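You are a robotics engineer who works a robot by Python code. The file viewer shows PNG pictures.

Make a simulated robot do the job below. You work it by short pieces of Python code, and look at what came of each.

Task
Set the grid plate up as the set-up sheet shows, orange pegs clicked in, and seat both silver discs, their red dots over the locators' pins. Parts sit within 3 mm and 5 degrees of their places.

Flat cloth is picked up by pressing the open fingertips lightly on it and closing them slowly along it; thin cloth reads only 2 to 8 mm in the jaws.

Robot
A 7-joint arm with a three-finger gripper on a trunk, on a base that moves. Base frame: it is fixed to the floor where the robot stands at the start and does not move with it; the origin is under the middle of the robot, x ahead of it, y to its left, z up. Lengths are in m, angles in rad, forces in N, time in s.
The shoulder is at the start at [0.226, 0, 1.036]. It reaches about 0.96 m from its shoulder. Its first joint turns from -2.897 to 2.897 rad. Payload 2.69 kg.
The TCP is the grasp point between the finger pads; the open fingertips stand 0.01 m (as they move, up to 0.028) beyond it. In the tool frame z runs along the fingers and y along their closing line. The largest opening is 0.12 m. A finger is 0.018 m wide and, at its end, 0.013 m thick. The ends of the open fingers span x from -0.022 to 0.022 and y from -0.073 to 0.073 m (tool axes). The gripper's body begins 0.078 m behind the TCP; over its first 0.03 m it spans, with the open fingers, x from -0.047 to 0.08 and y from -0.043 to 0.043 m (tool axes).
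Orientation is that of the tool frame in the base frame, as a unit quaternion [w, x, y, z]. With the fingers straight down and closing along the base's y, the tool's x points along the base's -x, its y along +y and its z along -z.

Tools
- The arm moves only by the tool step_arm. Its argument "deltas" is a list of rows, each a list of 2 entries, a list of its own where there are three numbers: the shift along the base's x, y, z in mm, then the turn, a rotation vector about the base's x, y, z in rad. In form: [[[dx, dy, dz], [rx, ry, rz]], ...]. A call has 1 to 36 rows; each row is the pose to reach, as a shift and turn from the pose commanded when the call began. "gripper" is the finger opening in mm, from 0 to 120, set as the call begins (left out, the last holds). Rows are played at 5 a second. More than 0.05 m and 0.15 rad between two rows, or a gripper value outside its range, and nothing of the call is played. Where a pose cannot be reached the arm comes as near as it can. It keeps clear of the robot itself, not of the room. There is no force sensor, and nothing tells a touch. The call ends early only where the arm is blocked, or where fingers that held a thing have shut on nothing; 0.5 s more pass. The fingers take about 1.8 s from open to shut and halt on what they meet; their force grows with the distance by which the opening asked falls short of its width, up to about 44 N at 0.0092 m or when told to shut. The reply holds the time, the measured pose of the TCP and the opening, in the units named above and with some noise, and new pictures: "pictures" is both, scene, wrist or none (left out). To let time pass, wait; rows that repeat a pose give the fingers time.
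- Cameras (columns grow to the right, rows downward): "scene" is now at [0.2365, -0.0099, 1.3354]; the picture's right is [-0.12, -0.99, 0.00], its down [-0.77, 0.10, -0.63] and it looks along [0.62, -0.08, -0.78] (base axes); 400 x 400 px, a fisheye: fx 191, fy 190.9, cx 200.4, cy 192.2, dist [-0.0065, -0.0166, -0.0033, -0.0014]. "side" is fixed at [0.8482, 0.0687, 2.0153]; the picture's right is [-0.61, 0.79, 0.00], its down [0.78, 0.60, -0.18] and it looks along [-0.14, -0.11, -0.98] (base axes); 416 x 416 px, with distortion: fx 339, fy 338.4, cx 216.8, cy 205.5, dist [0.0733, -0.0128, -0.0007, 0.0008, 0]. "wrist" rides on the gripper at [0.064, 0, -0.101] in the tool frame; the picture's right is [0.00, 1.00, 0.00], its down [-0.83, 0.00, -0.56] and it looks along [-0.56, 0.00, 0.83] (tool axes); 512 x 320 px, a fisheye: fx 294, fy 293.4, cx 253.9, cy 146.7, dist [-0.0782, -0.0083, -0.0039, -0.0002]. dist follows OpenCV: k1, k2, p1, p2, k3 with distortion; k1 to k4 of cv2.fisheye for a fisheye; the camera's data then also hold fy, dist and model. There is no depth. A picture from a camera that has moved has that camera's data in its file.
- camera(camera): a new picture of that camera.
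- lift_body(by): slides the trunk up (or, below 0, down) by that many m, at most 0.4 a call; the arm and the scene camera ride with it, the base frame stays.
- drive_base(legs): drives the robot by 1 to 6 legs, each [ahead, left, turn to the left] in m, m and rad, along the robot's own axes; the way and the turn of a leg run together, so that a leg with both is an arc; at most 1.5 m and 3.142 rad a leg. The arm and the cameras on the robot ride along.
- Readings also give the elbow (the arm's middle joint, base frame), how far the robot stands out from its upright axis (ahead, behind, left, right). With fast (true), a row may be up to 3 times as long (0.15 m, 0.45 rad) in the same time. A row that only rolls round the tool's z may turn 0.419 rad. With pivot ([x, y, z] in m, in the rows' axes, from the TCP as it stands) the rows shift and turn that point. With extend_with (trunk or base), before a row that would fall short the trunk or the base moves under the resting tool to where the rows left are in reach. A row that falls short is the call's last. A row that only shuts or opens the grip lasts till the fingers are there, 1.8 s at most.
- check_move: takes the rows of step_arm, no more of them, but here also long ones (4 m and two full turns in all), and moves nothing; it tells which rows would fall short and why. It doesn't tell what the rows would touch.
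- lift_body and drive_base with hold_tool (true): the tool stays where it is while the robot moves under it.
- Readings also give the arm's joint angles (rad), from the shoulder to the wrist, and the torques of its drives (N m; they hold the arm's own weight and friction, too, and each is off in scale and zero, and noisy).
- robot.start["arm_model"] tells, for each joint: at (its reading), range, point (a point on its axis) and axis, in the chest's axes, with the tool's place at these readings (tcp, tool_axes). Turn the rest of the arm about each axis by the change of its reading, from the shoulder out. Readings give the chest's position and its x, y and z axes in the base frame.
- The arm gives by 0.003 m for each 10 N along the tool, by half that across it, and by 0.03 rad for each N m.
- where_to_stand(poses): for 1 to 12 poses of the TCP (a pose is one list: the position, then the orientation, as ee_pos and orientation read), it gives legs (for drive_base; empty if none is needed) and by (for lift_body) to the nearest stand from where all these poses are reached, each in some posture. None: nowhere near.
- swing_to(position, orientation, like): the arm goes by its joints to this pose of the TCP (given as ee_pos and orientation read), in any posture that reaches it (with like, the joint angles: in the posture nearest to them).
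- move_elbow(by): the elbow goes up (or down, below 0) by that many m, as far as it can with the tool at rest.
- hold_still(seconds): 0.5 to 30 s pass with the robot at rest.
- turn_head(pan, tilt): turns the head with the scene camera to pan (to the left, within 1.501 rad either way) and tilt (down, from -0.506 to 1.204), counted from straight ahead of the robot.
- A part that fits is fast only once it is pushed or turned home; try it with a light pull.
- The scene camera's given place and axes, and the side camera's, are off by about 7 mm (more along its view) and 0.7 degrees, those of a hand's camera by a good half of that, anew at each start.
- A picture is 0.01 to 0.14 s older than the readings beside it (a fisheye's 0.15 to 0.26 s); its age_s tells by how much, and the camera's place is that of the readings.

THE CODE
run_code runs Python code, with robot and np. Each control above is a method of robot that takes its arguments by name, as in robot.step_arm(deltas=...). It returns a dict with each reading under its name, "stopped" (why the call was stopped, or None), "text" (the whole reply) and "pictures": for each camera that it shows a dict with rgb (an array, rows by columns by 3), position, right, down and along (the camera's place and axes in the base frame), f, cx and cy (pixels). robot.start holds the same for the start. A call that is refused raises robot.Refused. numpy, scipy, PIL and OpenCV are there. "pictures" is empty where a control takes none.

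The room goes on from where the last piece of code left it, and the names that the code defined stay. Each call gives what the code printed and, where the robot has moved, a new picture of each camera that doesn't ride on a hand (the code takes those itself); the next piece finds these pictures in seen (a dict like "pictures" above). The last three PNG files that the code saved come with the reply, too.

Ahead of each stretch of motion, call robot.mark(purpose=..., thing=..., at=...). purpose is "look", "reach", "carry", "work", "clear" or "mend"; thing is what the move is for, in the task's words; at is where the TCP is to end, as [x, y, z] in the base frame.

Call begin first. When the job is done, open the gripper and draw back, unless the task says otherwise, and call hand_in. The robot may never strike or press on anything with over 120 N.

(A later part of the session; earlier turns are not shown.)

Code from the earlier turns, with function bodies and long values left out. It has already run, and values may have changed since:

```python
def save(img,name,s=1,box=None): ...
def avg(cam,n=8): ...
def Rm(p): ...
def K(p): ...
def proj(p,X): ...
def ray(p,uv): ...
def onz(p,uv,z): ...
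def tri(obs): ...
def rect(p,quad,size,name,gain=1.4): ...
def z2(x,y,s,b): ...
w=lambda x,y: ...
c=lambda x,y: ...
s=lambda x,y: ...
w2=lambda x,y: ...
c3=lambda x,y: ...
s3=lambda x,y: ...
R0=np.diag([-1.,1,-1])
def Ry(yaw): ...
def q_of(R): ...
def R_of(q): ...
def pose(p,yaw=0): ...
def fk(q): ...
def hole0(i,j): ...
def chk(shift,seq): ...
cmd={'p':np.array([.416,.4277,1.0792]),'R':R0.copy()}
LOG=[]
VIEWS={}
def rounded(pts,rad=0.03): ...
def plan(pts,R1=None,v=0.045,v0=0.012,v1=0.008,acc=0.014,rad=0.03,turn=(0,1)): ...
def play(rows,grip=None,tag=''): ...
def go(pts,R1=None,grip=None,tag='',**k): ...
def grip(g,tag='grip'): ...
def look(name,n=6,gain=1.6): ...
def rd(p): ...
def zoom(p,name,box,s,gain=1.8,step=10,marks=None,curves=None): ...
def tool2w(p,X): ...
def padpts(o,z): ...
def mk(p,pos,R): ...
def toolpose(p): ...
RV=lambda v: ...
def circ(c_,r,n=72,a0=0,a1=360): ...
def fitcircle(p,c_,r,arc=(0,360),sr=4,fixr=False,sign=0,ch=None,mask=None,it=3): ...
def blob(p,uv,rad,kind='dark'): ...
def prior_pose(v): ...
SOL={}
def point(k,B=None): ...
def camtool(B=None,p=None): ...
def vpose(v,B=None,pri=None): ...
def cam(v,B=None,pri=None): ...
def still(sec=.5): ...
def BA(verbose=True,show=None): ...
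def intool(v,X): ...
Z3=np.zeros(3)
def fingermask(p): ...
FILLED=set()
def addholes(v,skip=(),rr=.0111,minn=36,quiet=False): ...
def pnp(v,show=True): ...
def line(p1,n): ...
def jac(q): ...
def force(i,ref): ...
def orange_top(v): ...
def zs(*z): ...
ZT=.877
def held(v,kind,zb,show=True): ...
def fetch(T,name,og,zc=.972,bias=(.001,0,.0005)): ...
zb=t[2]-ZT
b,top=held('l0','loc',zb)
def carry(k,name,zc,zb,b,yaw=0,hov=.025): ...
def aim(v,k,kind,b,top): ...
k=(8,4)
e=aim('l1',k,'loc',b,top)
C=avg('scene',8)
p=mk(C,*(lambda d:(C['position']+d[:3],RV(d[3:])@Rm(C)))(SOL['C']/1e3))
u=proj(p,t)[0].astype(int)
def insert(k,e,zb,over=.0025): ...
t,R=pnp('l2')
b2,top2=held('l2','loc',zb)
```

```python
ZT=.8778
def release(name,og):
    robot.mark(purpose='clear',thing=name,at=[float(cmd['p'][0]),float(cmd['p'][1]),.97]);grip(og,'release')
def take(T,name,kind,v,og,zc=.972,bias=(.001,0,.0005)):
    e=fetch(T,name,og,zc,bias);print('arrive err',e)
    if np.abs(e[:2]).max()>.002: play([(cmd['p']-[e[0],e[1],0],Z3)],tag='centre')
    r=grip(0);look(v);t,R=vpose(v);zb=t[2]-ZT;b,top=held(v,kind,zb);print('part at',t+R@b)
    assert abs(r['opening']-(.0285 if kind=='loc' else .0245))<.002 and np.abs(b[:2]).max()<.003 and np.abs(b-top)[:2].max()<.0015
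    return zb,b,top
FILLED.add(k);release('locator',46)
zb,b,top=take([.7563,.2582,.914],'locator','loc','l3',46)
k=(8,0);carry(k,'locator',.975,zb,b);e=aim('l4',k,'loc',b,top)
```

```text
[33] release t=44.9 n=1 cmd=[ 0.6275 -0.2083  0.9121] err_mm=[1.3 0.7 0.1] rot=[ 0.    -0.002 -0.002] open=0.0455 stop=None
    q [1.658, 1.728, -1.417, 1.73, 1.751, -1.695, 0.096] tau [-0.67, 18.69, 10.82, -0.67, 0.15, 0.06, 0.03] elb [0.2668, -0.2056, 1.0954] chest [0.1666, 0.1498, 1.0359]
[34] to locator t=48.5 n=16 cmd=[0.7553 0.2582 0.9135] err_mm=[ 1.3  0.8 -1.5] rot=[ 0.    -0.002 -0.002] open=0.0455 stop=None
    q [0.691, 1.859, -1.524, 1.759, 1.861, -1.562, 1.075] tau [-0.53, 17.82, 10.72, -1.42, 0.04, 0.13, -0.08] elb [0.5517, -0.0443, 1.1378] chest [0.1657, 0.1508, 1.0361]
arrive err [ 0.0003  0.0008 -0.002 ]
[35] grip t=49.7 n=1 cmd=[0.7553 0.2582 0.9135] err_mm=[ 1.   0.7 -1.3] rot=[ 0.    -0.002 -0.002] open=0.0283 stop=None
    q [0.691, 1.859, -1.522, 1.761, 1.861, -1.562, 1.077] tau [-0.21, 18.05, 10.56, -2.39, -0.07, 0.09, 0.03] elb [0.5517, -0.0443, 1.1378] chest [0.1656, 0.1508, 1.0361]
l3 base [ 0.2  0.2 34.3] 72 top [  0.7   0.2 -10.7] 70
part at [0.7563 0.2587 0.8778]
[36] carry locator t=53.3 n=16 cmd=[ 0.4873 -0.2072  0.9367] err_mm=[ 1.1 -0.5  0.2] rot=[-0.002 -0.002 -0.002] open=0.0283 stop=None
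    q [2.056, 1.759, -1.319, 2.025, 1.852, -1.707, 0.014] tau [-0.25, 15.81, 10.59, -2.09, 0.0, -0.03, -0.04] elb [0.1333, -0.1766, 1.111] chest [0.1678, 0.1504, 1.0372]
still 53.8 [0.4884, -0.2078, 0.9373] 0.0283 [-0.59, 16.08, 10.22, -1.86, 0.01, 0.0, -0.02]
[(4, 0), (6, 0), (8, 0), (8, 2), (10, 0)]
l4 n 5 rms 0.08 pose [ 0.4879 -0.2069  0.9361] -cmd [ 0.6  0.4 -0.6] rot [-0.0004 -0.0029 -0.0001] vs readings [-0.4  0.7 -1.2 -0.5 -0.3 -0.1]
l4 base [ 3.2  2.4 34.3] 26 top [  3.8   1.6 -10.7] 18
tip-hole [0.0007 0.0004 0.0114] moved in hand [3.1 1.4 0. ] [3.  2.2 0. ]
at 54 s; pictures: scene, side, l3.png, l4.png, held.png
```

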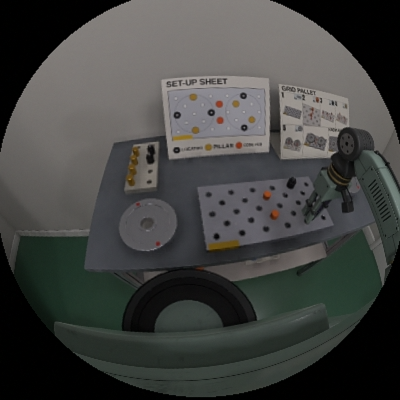

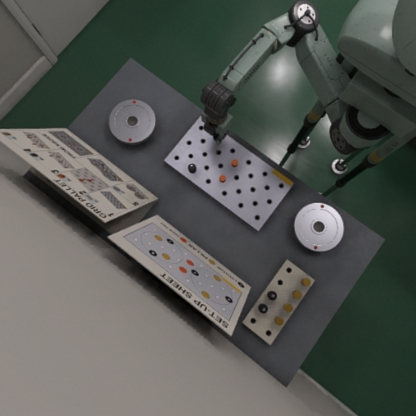

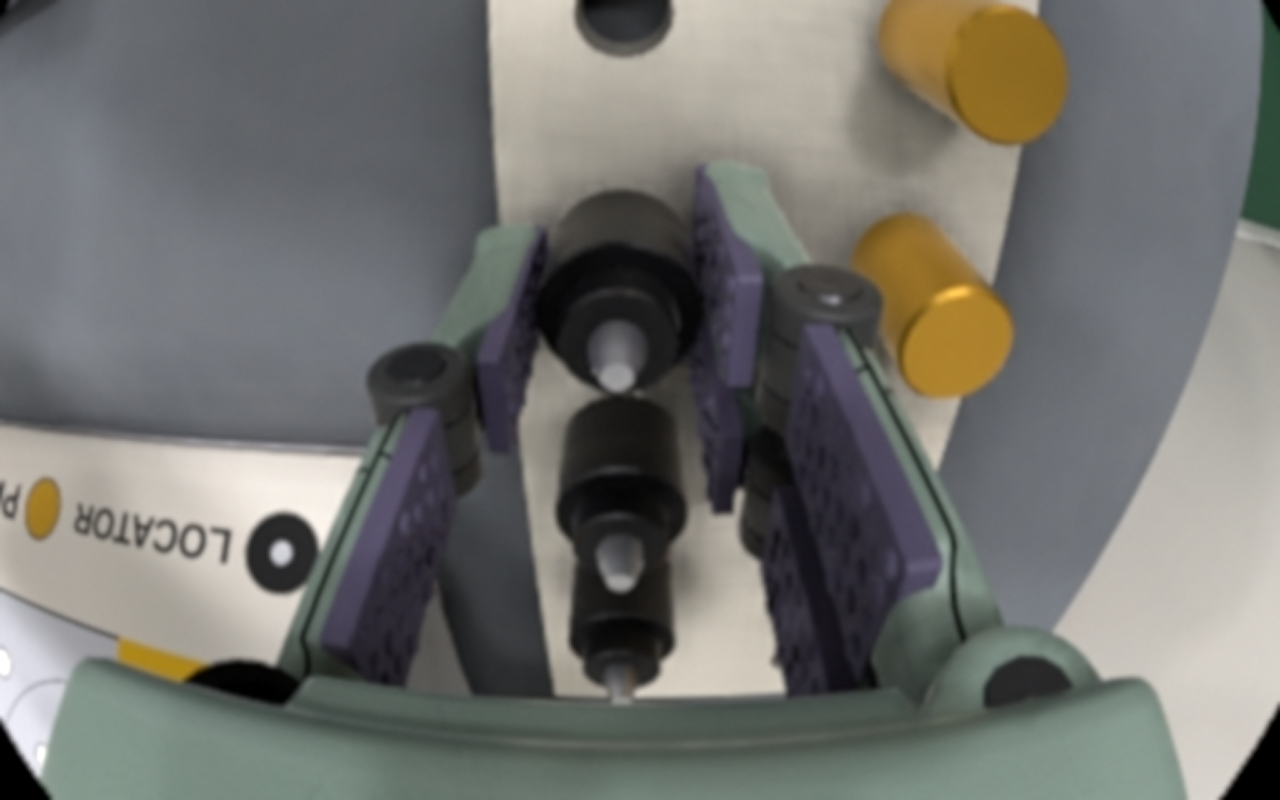

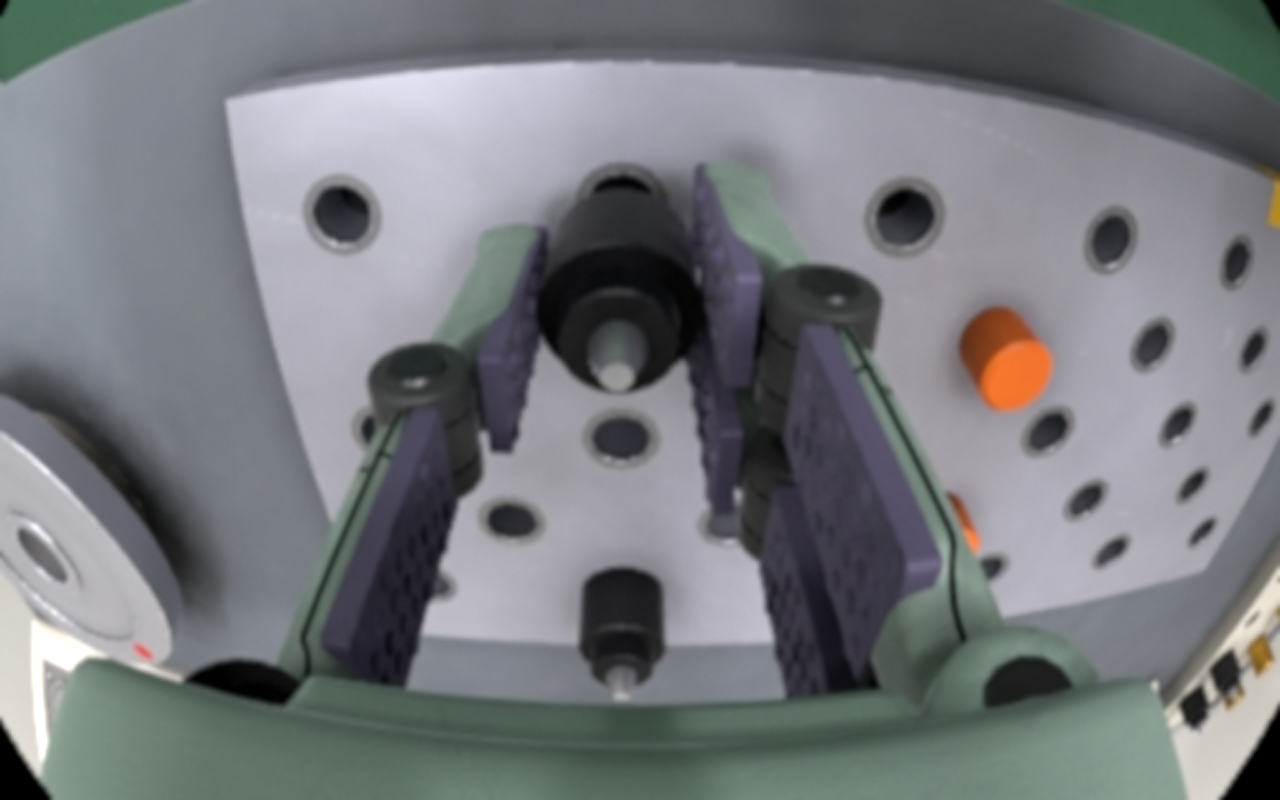

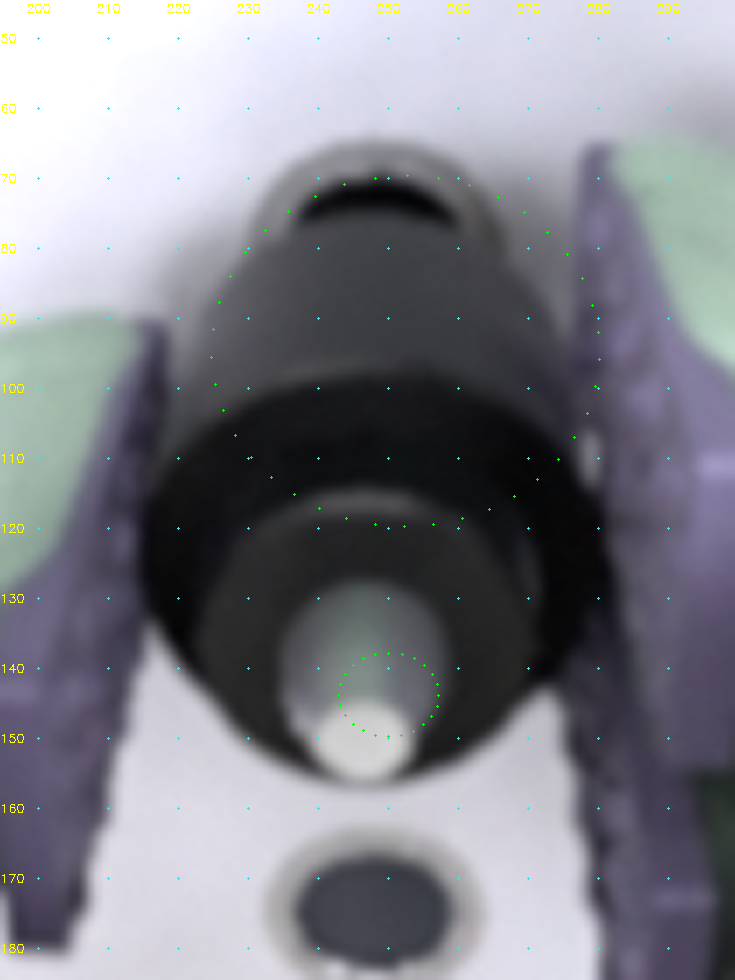

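```python
def retop(v,kind,top):
    ct=camtool(p=VIEWS[v])
    f=fitcircle(ct,top,.00265,sr=2.5,fixr=True) if kind=='loc' else fitcircle(ct,top,.012,(125,235),sr=4,fixr=True,sign=-1,ch=[.7,.3,-1])
    d=f['c']-top;print('moved in hand',np.round(d*1e3,1),f['n']);return d,f['n']
def aim(v,k,kind,b,top):
    still();look(v);addholes(v,quiet=True);t,R=pnp(v);d,n=retop(v,kind,top)
    e=t+R@(b+[0,0,.013])-point(k);print('tip-hole',e);assert np.abs(d).max()<.0006 and n>45 and np.abs(e[:2]).max()<.0035;return e
d,n=retop('l4','loc',top);assert np.abs(d).max()<.0005
dz=insert(k,e,zb,over=.002);assert dz<.0017
FILLED.add(k);release('locator',46)
zb,b,top=take([.8063,.2582,.914],'locator','loc','l5',46,bias=(.0015,0,0))
k=(4,2);carry(k,'locator',.975,zb,b);e=aim('l6',k,'loc',b,top)
```

```text
moved in hand [-0.  0.  0.] 47
[38] insert t=55.2 n=6 cmd=[ 0.4867 -0.2075  0.9097] err_mm=[1.1 0.8 2.5] rot=[-0.002 -0.002 -0.002] open=0.0283 stop=None
    q [2.059, 1.723, -1.358, 2.049, 1.805, -1.684, 0.021] tau [-1.32, 14.27, 7.7, -1.07, 0.06, 0.08, -0.03] elb [0.1308, -0.1786, 1.0967] chest [0.1675, 0.1506, 1.0373]
above seat 0.5 F [-1.  -0.7  7.8]
[39] release t=56.0 n=1 cmd=[ 0.4867 -0.2075  0.9097] err_mm=[0.4 0.7 0. ] rot=[ 0.    -0.002 -0.002] open=0.0456 stop=None
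    q [2.063, 1.719, -1.361, 2.053, 1.801, -1.682, 0.021] tau [-0.59, 15.51, 10.42, -1.07, -0.09, 0.11, 0.03] elb [0.1291, -0.1791, 1.0973] chest [0.1677, 0.1505, 1.0371]
[40] to locator t=59.9 n=17 cmd=[0.8048 0.2582 0.914 ] err_mm=[-1.4 -0.2  2.1] rot=[-0.002 -0.002 -0.002] open=0.0456 stop=None
    q [0.607, 1.864, -1.567, 1.571, 1.862, -1.574, 0.965] tau [-0.3, 19.91, 10.54, -1.69, 0.04, 0.17, 0.02] elb [0.571, -0.0187, 1.1397] chest [0.1677, 0.1505, 1.0373]
arrive err [-0.0029 -0.0002  0.0021]
[41] centre t=60.6 n=1 cmd=[0.8077 0.2584 0.914 ] err_mm=[-0.5  0.7  2.5] rot=[-0.002 -0.002 -0.002] open=0.0456 stop=None
    q [0.599, 1.861, -1.571, 1.555, 1.859, -1.576, 0.958] tau [-0.3, 20.2, 10.39, -1.72, 0.07, 0.01, 0.06] elb [0.5715, -0.0171, 1.1417] chest [0.1677, 0.1505, 1.0373]
[42] grip t=61.6 n=1 cmd=[0.8077 0.2584 0.914 ] err_mm=[-0.5  0.5  2.6] rot=[ 0.    -0.002 -0.002] open=0.0287 stop=None
    q [0.599, 1.861, -1.569, 1.555, 1.859, -1.576, 0.958] tau [-1.01, 20.05, 9.86, -1.54, 0.14, 0.01, -0.02] elb [0.5715, -0.0171, 1.1417] chest [0.1677, 0.1505, 1.0373]
l5 base [ 1.3  0.1 38.3] 72 top [ 1.5  0.2 -6.7] 67
part at [0.8058 0.2594 0.8778]
[43] carry locator t=64.8 n=14 cmd=[ 0.5586 -0.0672  0.9407] err_mm=[-1.8  0.1  1.1] rot=[ 0.    -0.002 -0.002] open=0.0287 stop=None
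    q [1.789, 1.796, -1.269, 2.199, 1.929, -1.674, 0.464] tau [-1.36, 13.75, 9.34, -2.21, -0.05, 0.17, 0.09] elb [0.2238, -0.1977, 1.1258] chest [0.1677, 0.1505, 1.0372]
still 65.3 [0.5572, -0.0666, 0.9416] 0.0287 [-0.99, 13.99, 9.43, -2.93, 0.06, 0.05, 0.06]
[(0, 0), (0, 2), (1, 1), (1, 3), (2, 2), (3, 1), (4, 4), (6, 2), (7, 1), (7, 3), (8, 2)]
l6 n 11 rms 0.06 pose [ 0.5585 -0.0674  0.9403] -cmd [-0.2 -0.2 -0.4] rot [-0.0008 -0.002  -0.0009] vs readings [ 1.3 -0.3 -0.8 -0.7 -0.  -0.9]
moved in hand [-0.1 -0.   0. ] 55
tip-hole [-0.0001 -0.0002  0.0115]
at 65 s; pictures: scene, side, l5.png, held.png, l6.png
```

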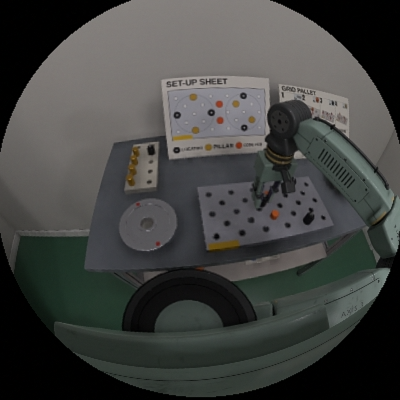

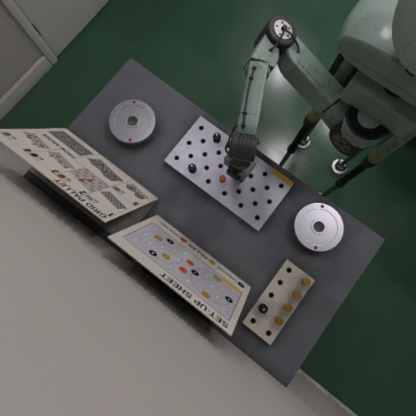

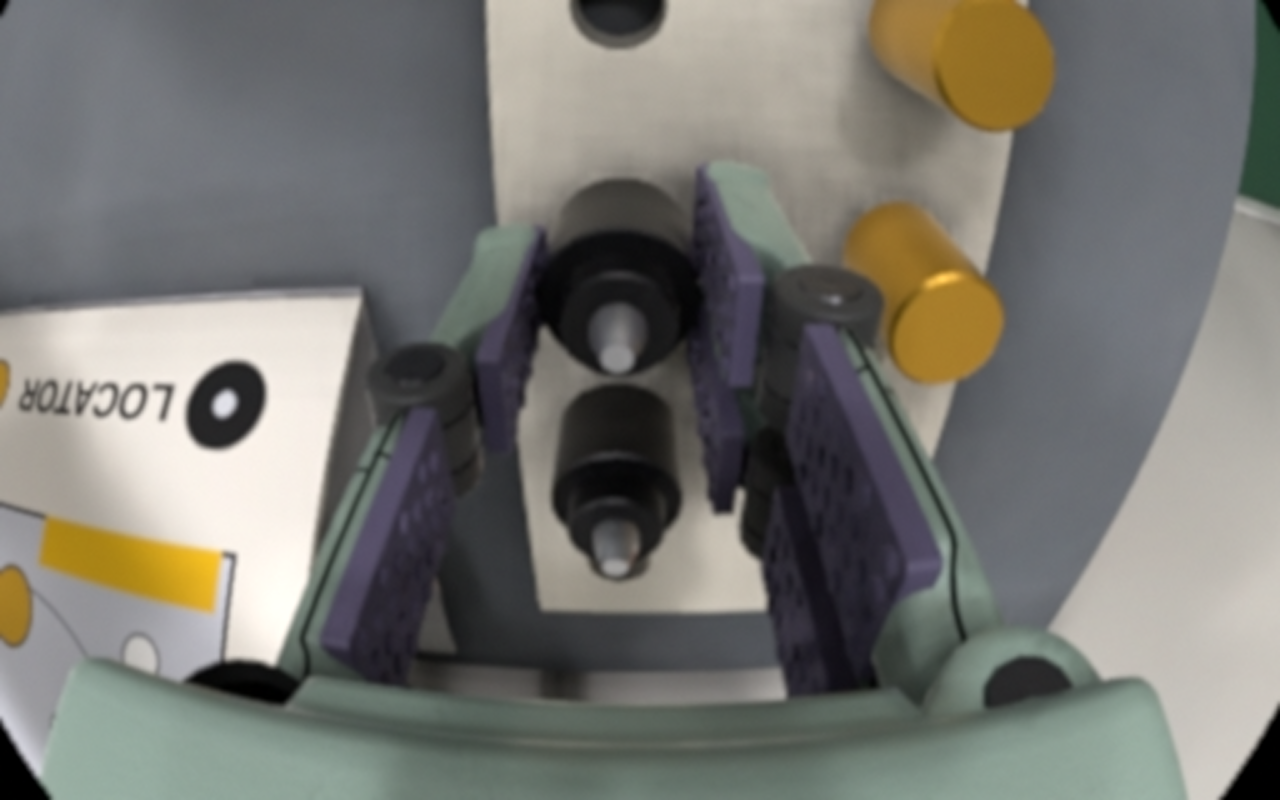

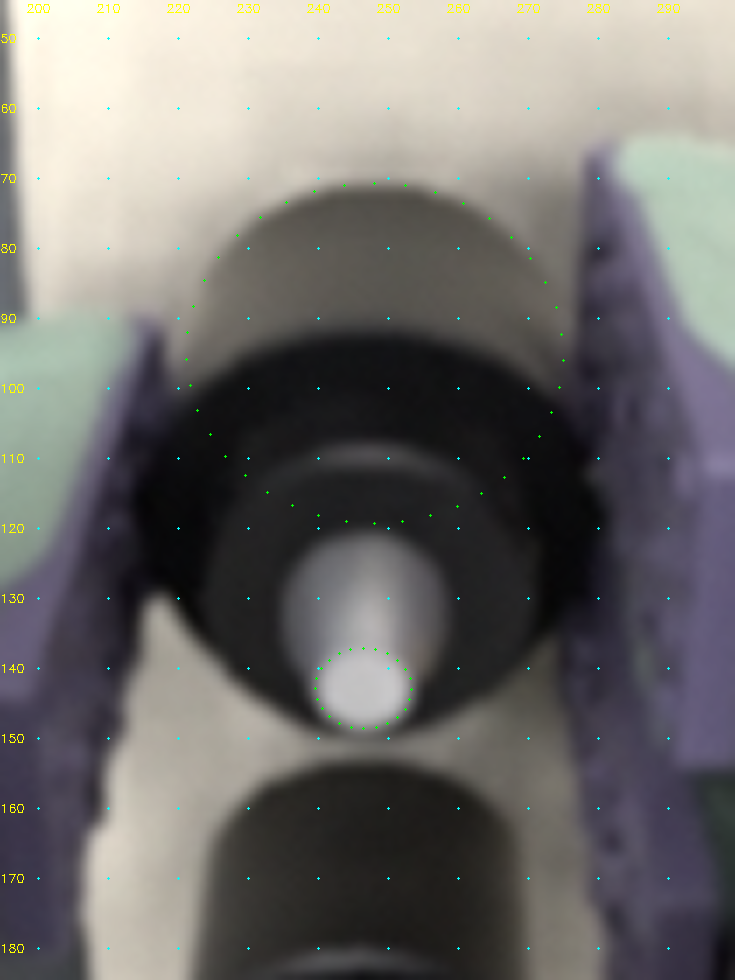

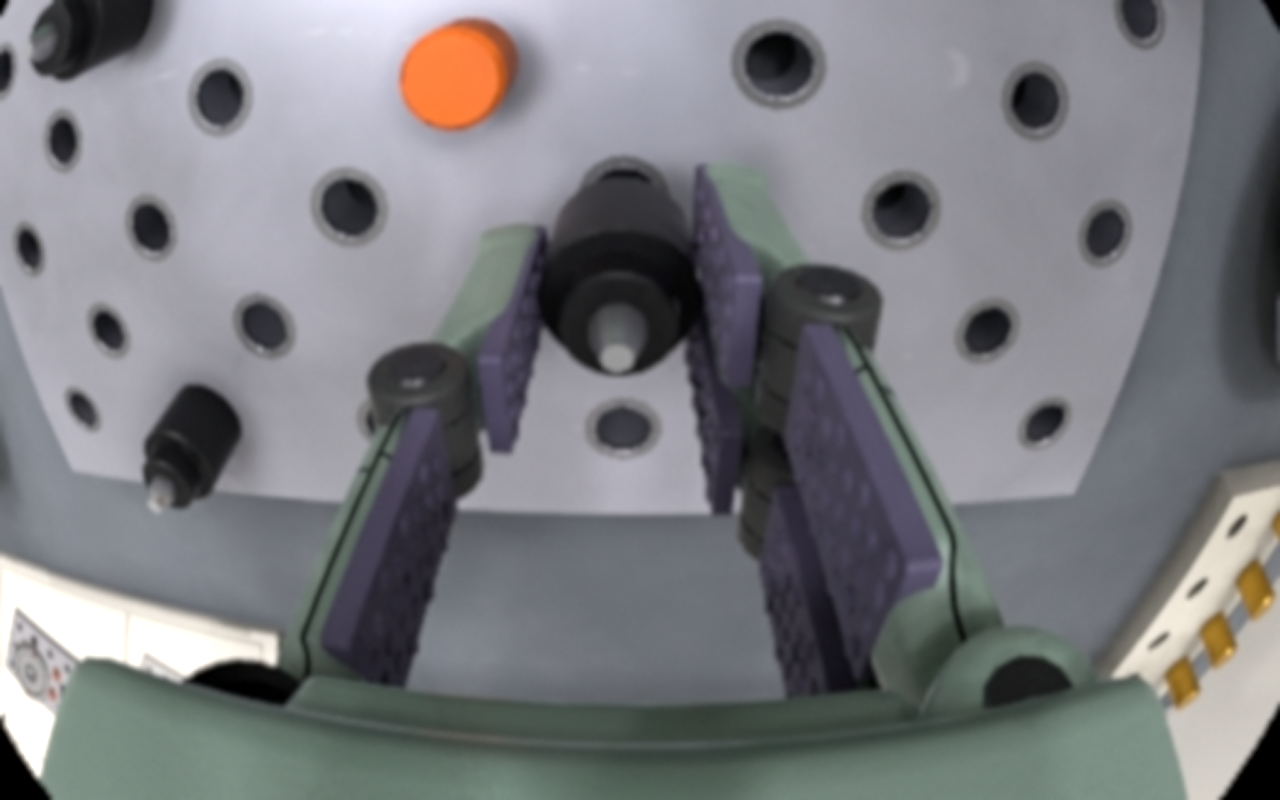

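```python
def fetch(T,name,og,zc=.972,bias=(.001,0,.0005)):
    robot.mark(purpose='reach',thing=name,at=[float(x) for x in T])
    p_=cmd['p'];T=np.array(T)-bias
    via=[[.785,.225,zc]] if T[0]>.83 and T[1]<.28 else []
    r=go([[p_[0],p_[1],zc]]+via+[[T[0],T[1],zc],T],R1=R0,grip=og,tag='to '+name,rad=.03,turn=(.2,.8),v1=.005)
    return np.array(r['ee_pos'])-(T+bias)
def carry(k,name,zc,zb,b,yaw=0,hov=.025):
    H=point(k);R1=Ry(yaw);off=R1@np.array([b[0],b[1],zb])
    robot.mark(purpose='carry',thing=name,at=[float(x) for x in H-off])
    p_=cmd['p'];E=H-off+[0,0,hov]
    via=[[.785,.225,zc]] if p_[0]>.83 and p_[1]<.28 else []
    go([[p_[0],p_[1],zc]]+via+[[E[0],E[1],zc],E],R1=R1,tag='carry '+name,v0=.006,rad=.03,turn=(.25,.85))
def take(T,name,kind,v,og,zc=.972,bias=(.0005,0,0)):
    e=fetch(T,name,og,zc,bias);print('arrive err',e)
    if np.abs(e[:2]).max()>.003: play([(cmd['p']-[e[0]*.6,e[1]*.6,0],Z3)],tag='centre')
    r=grip(0);look(v);t,R=vpose(v);zb=t[2]-ZT;b,top=held(v,kind,zb);print('part at',t+R@b)
    assert abs(r['opening']-(.0285 if kind=='loc' else .0245))<.002 and np.abs(b[:2]).max()<.003 and np.abs(b-top)[:2].max()<.0015
    return zb,b,top
dz=insert(k,e,zb,over=.002);assert dz<.002
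FILLED.add(k);release('locator',46)
zb,b,top=take([.8562,.2582,.914],'locator','loc','l7',46)
k=(0,2);carry(k,'locator',.975,zb,b);e=aim('l8',k,'loc',b,top)
```

```text
[45] insert t=66.7 n=6 cmd=[ 0.5587 -0.067   0.9137] err_mm=[ 1.1 -0.2  2.3] rot=[-0.002 -0.002 -0.002] open=0.0287 stop=None
    q [1.785, 1.761, -1.321, 2.225, 1.873, -1.646, 0.478] tau [-0.8, 13.49, 8.68, -1.66, -0.01, 0.38, 0.0] elb [0.2264, -0.2031, 1.1127] chest [0.1677, 0.1504, 1.0372]
above seat 0.3 F [-0.2 -0.4  2.7]
[46] release t=67.5 n=1 cmd=[ 0.5587 -0.067   0.9137] err_mm=[0.9 0.8 1.8] rot=[-0.002 -0.002 -0.002] open=0.0457 stop=None
    q [1.784, 1.761, -1.323, 2.229, 1.871, -1.644, 0.482] tau [-0.49, 13.57, 8.93, -1.89, 0.04, 0.09, 0.0] elb [0.2262, -0.2025, 1.1112] chest [0.1677, 0.1505, 1.0372]
[47] to locator t=71.1 n=15 cmd=[0.8557 0.2582 0.914 ] err_mm=[-1.5  1.4  0.4] rot=[-0.002 -0.002 -0.002] open=0.0457 stop=None
    q [0.496, 1.838, -1.604, 1.337, 1.836, -1.6, 0.841] tau [-0.1, 22.06, 10.02, -1.28, 0.02, 0.15, -0.03] elb [0.5907, 0.0175, 1.1288] chest [0.1677, 0.1505, 1.0373]
arrive err [-0.002   0.0014  0.0004]
[48] grip t=72.3 n=1 cmd=[0.8557 0.2582 0.914 ] err_mm=[-0.5  0.3  0.7] rot=[ 0.    -0.002 -0.002] open=0.0282 stop=None
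    q [0.497, 1.838, -1.604, 1.337, 1.836, -1.6, 0.84] tau [-0.85, 21.8, 10.1, -1.48, 0.11, 0.11, -0.08] elb [0.5907, 0.0175, 1.1288] chest [0.1677, 0.1505, 1.0373]
l7 base [-0.7  0.2 37.2] 72 top [-0.4  0.2 -7.8] 42
part at [0.8561 0.2599 0.8778]
[49] carry locator t=75.2 n=12 cmd=[0.5569 0.0728 0.9397] err_mm=[ 0.3  0.4 -0.6] rot=[-0.002  0.004 -0.002] open=0.0282 stop=None
    q [1.506, 1.785, -1.189, 2.386, 1.998, -1.669, 0.942] tau [-1.0, 13.57, 8.76, -2.92, 0.07, 0.07, 0.02] elb [0.322, -0.1986, 1.1258] chest [0.1677, 0.1505, 1.0375]
still 75.7 [0.5573, 0.0732, 0.9393] 0.0282 [-0.83, 12.94, 8.71, -3.39, 0.05, 0.07, 0.08]
[(0, 4), (1, 1), (2, 2), (3, 1), (3, 3)]
l8 n 5 rms 0.03 pose [0.5571 0.0734 0.939 ] -cmd [ 0.3  0.6 -0.6] rot [-0.0003  0.0032 -0.0003] vs readings [ 0.3  0.4 -0.3  0.6  0.4  0.2]
moved in hand [-0. -0.  0.] 52
tip-hole [0.0001 0.0006 0.0114]
at 76 s; pictures: scene, side, l7.png, held.png, l8.png
```

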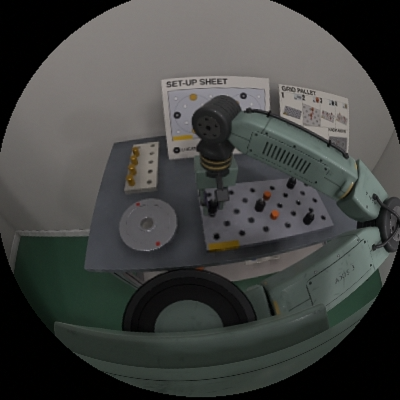

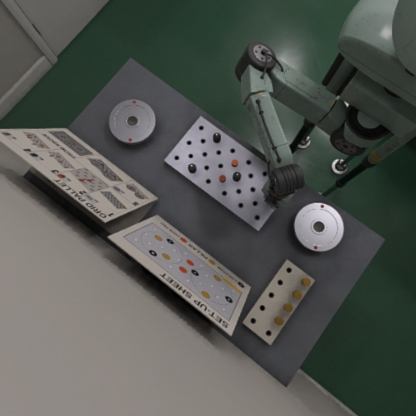

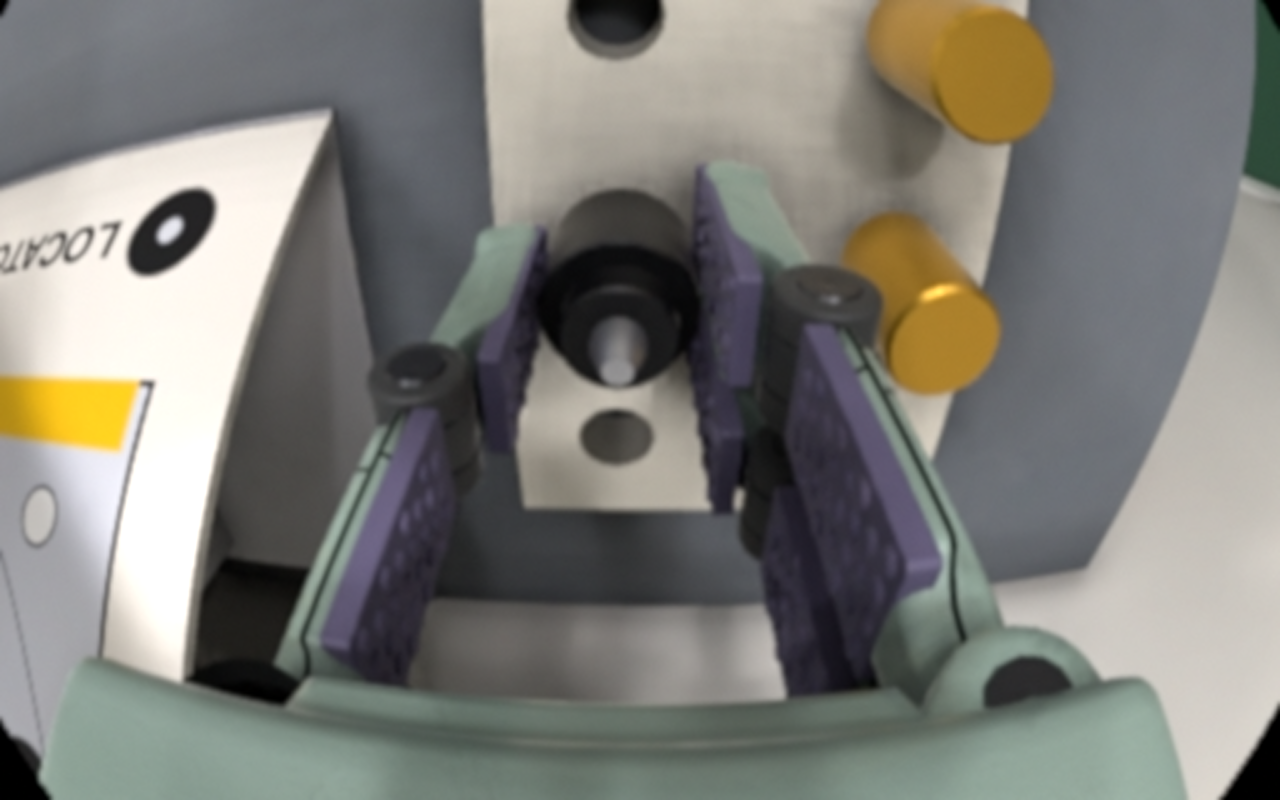

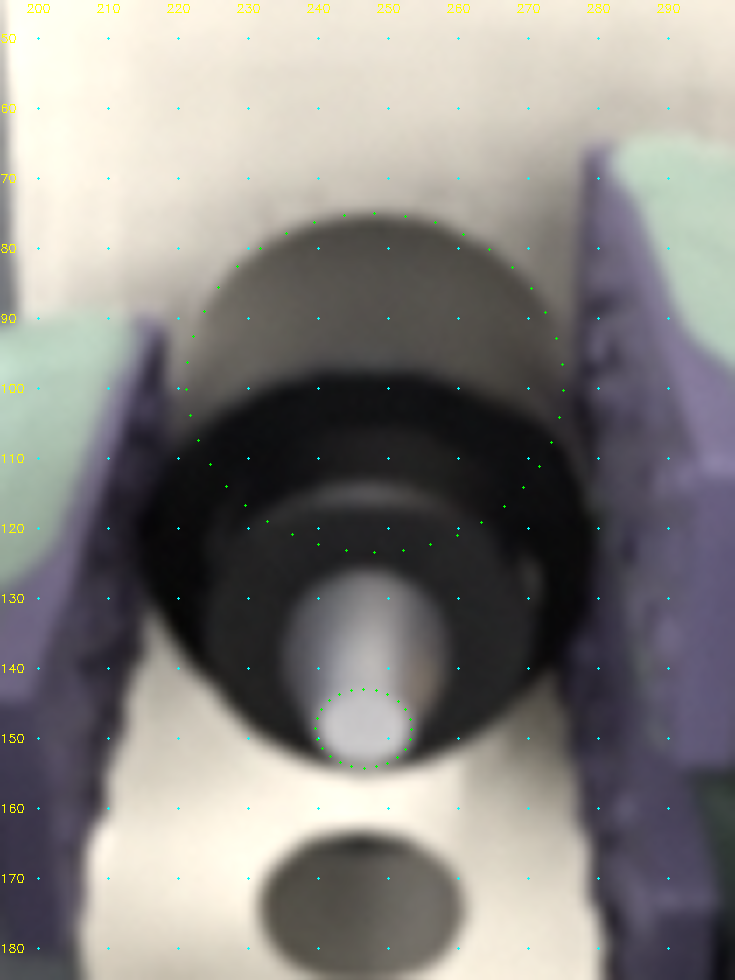

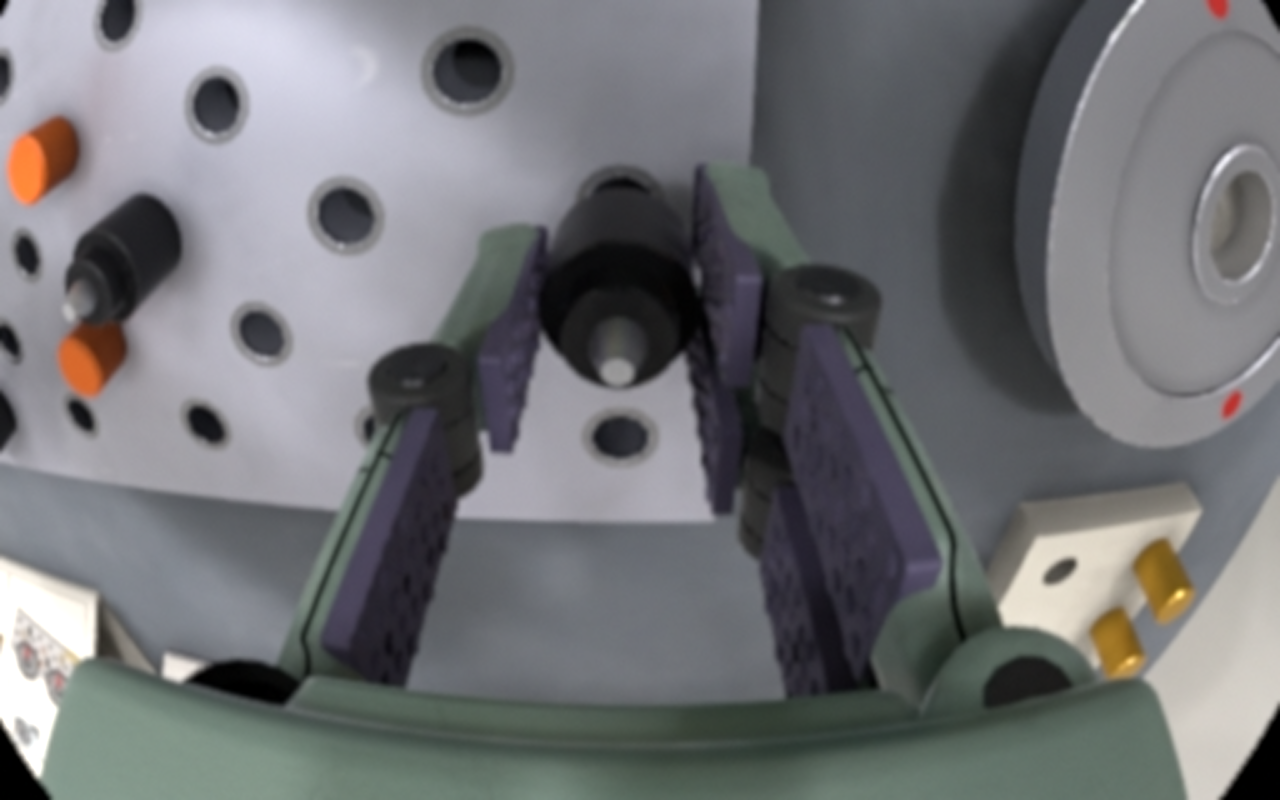

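```python
dz=insert(k,e,zb,over=.002);assert dz<.002
FILLED.add(k);release('locator',44)
zb,b,top=take([.7065,.3181,.914],'pillar','pil','p0',44)
k=(7,3);carry(k,'pillar',.988,zb,b);e=aim('p1',k,'pil',b,top)
```

```text
[51] insert t=77.1 n=6 cmd=[0.5568 0.0723 0.9127] err_mm=[ 0.5 -0.4  1.8] rot=[ 0.    -0.002 -0.002] open=0.0282 stop=None
    q [1.508, 1.752, -1.25, 2.416, 1.932, -1.642, 0.951] tau [-0.41, 11.41, 7.1, -2.07, 0.06, 0.0, 0.02] elb [0.3206, -0.1992, 1.114] chest [0.1676, 0.1505, 1.0376]
above seat -0.2 F [0.3 0.  7.3]
[52] release t=77.9 n=1 cmd=[0.5568 0.0723 0.9127] err_mm=[-1.3  1.2  0.5] rot=[ 0.    -0.002 -0.002] open=0.0437 stop=None
    q [1.51, 1.751, -1.255, 2.419, 1.927, -1.639, 0.953] tau [-0.82, 13.16, 8.24, -2.45, 0.13, 0.02, 0.05] elb [0.3226, -0.1992, 1.1093] chest [0.1677, 0.1505, 1.0375]
[53] to pillar t=80.5 n=11 cmd=[0.706  0.3181 0.914 ] err_mm=[1.7 0.4 0.1] rot=[-0.002 -0.002 -0.002] open=0.0437 stop=None
    q [0.595, 1.824, -1.463, 1.864, 1.845, -1.6, 1.288] tau [-0.07, 16.48, 10.68, -1.08, -0.08, 0.12, -0.02] elb [0.5732, -0.0148, 1.1296] chest [0.1678, 0.1505, 1.0372]
arrive err [0.0012 0.0004 0.0001]
[54] grip t=81.7 n=1 cmd=[0.706  0.3181 0.914 ] err_mm=[1.6 0.2 0.3] rot=[ 0.    -0.002 -0.002] open=0.0235 stop=None
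    q [0.597, 1.824, -1.461, 1.864, 1.845, -1.6, 1.288] tau [-1.05, 16.99, 9.89, -1.66, 0.12, 0.1, 0.07] elb [0.5743, -0.0141, 1.1311] chest [0.1677, 0.1505, 1.0372]
p0 base [ 1.1  0.1 36.4] 72 top [2.1 0.3 2.1] 71
part at [0.706  0.3191 0.8778]
[55] carry pillar t=85.3 n=16 cmd=[ 0.5933 -0.1722  0.9388] err_mm=[1.3 1.3 2.2] rot=[ 0.    -0.002 -0.002] open=0.0235 stop=None
    q [1.752, 1.806, -1.374, 1.888, 1.857, -1.679, 0.176] tau [-0.04, 16.54, 10.8, -1.65, 0.03, 0.03, 0.0] elb [0.2364, -0.1997, 1.1256] chest [0.167, 0.1508, 1.0347]
still 85.8 [0.5946, -0.1705, 0.9415] 0.0235 [-0.93, 17.44, 10.73, -2.11, 0.05, -0.04, 0.05]
[(2, 2), (3, 1), (3, 3), (4, 4), (6, 2), (8, 2), (9, 3), (10, 2), (10, 4)]
p1 n 9 rms 0.06 pose [ 0.5939 -0.1707  0.9392] -cmd [0.6 1.5 0.4] rot [-0.0004  0.     -0.001 ] vs readings [-0.1 -0.5 -1.3 -0.5  0.6 -0.6]
moved in hand [ 0.2 -0.2  0. ] 71
tip-hole [0.0006 0.0015 0.0124]
at 86 s; pictures: scene, side, p0.png, held.png, p1.png
```

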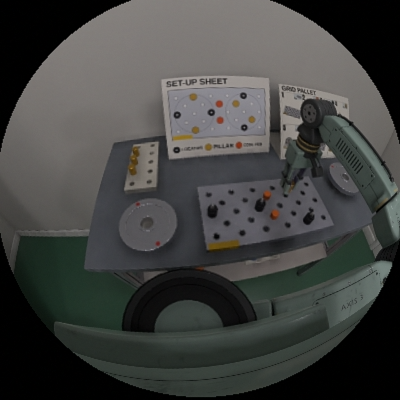

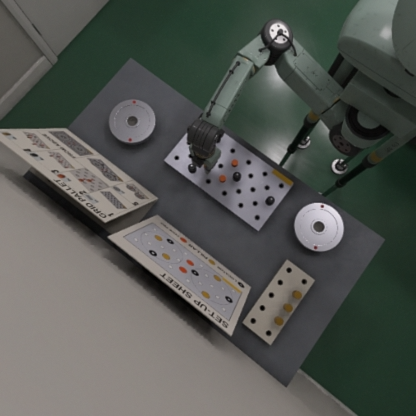

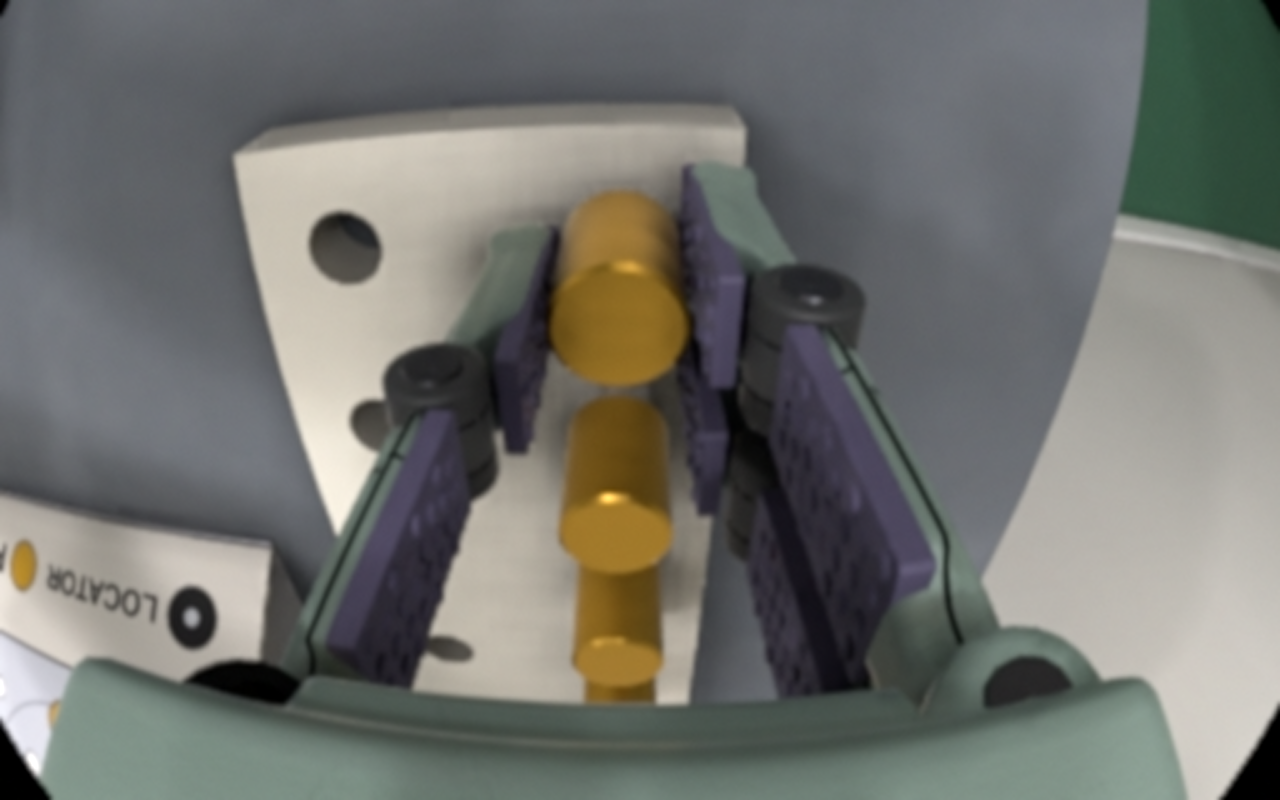

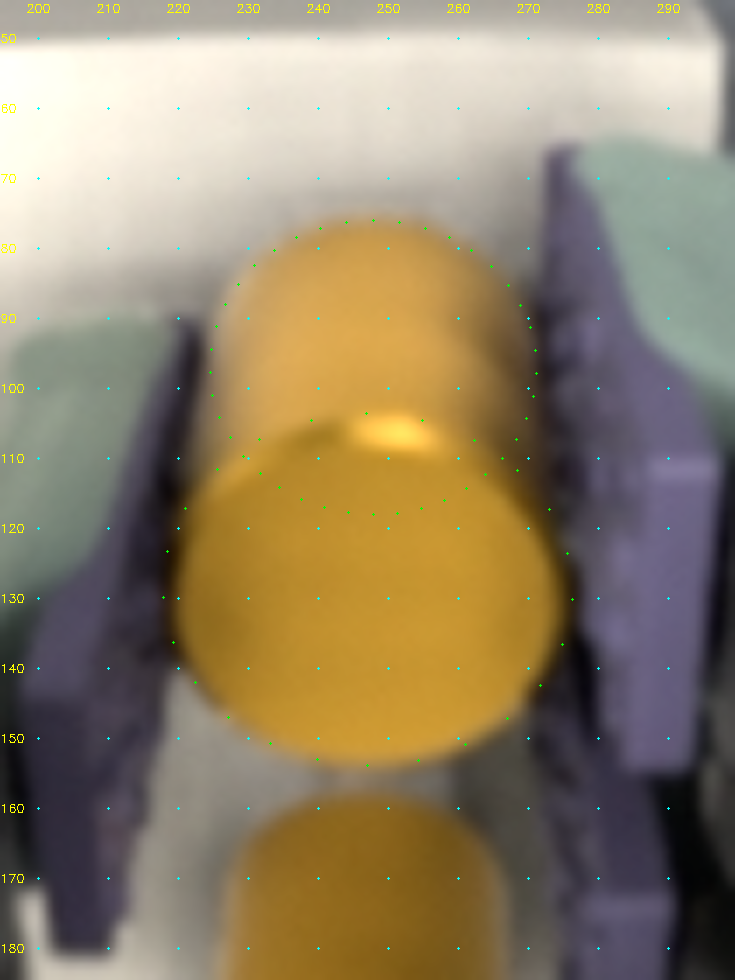

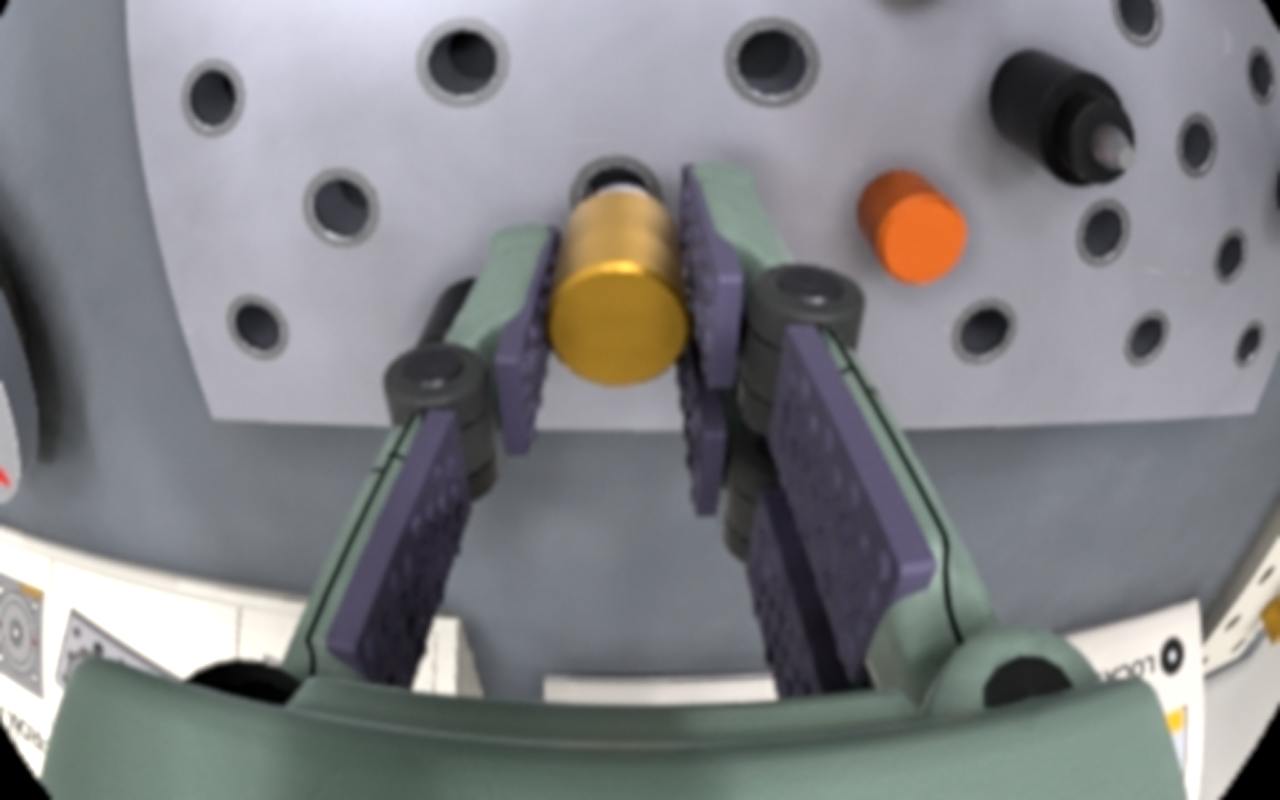

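```python
dz=insert(k,e,zb,over=.0025);assert dz<.0028
FILLED.add(k);release('pillar',42)
zb,b,top=take([.7564,.3181,.914],'pillar','pil','p2',42)
k=(9,1);carry(k,'pillar',.988,zb,b,yaw=-.44);e=aim('p3',k,'pil',b,top)
```

```text
[57] insert t=87.1 n=6 cmd=[ 0.5928 -0.1735  0.9113] err_mm=[ 1.1 -0.   4.3] rot=[-0.002 -0.004 -0.002] open=0.0235 stop=None
    q [1.759, 1.766, -1.408, 1.911, 1.81, -1.651, 0.18] tau [0.53, 15.46, 7.72, -0.61, -0.09, -0.81, 0.05] elb [0.2304, -0.2012, 1.11] chest [0.167, 0.151, 1.0348]
above seat 1.8 F [3.2 0.2 6.7]
[58] release t=87.9 n=1 cmd=[ 0.5928 -0.1735  0.9113] err_mm=[-1.1  0.8  0.5] rot=[ 0.002  0.    -0.004] open=0.0416 stop=None
    q [1.759, 1.765, -1.412, 1.913, 1.808, -1.653, 0.18] tau [-1.14, 16.96, 10.51, -1.5, 0.05, -0.04, 0.01] elb [0.2341, -0.2013, 1.1106] chest [0.1669, 0.1508, 1.0347]
[59] to pillar t=91.5 n=16 cmd=[0.7559 0.3181 0.914 ] err_mm=[ 0.2 -0.2  0.9] rot=[ 0.002  0.002 -0.004] open=0.0416 stop=None
    q [0.541, 1.88, -1.552, 1.691, 1.881, -1.553, 1.15] tau [-0.46, 18.76, 10.55, -1.52, -0.02, 0.13, 0.06] elb [0.5777, 0.0036, 1.1478] chest [0.1674, 0.1496, 1.0358]
arrive err [-0.0003 -0.0002  0.0009]
[60] grip t=92.7 n=1 cmd=[0.7559 0.3181 0.914 ] err_mm=[ 0.2 -0.3  1.1] rot=[ 0.002  0.    -0.004] open=0.0235 stop=None
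    q [0.543, 1.88, -1.552, 1.691, 1.881, -1.552, 1.152] tau [-1.02, 18.9, 10.52, -1.81, 0.08, 0.04, -0.02] elb [0.5777, 0.0036, 1.1478] chest [0.1673, 0.1497, 1.0358]
p2 base [-0.1  0.3 36.6] 72 top [1.2 0.5 2.3] 66
part at [0.7554 0.3181 0.8778]
[61] carry pillar t=96.9 n=19 cmd=[ 0.5219 -0.2423  0.939 ] err_mm=[ 0.3 -0.2 -0.6] rot=[ 0.001 -0.004 -0.001] open=0.0235 stop=None
    q [1.948, 1.777, -1.365, 1.855, 1.829, -1.705, 0.386] tau [-0.26, 17.48, 11.23, -2.21, 0.2, 0.06, -0.01] elb [0.166, -0.1923, 1.1178] chest [0.1674, 0.1496, 1.0355]
still 97.4 [0.5225, -0.2422, 0.9389] 0.0235 [-0.69, 17.34, 10.64, -1.54, 0.07, 0.01, 0.07]
[(6, 2), (7, 1), (10, 0)]
p3 n 3 rms 0.02 pose [ 0.5222 -0.2418  0.9387] -cmd [ 0.3  0.4 -0.4] rot [ 0.0012 -0.0016  0.0017] vs readings [ 0.   0.   0.1  0.3 -0.2 -0.1]
moved in hand [ 0.2 -0.3  0. ] 72
tip-hole [0.0003 0.0005 0.0116]
at 97 s; pictures: scene, side, p2.png, held.png, p3.png
```

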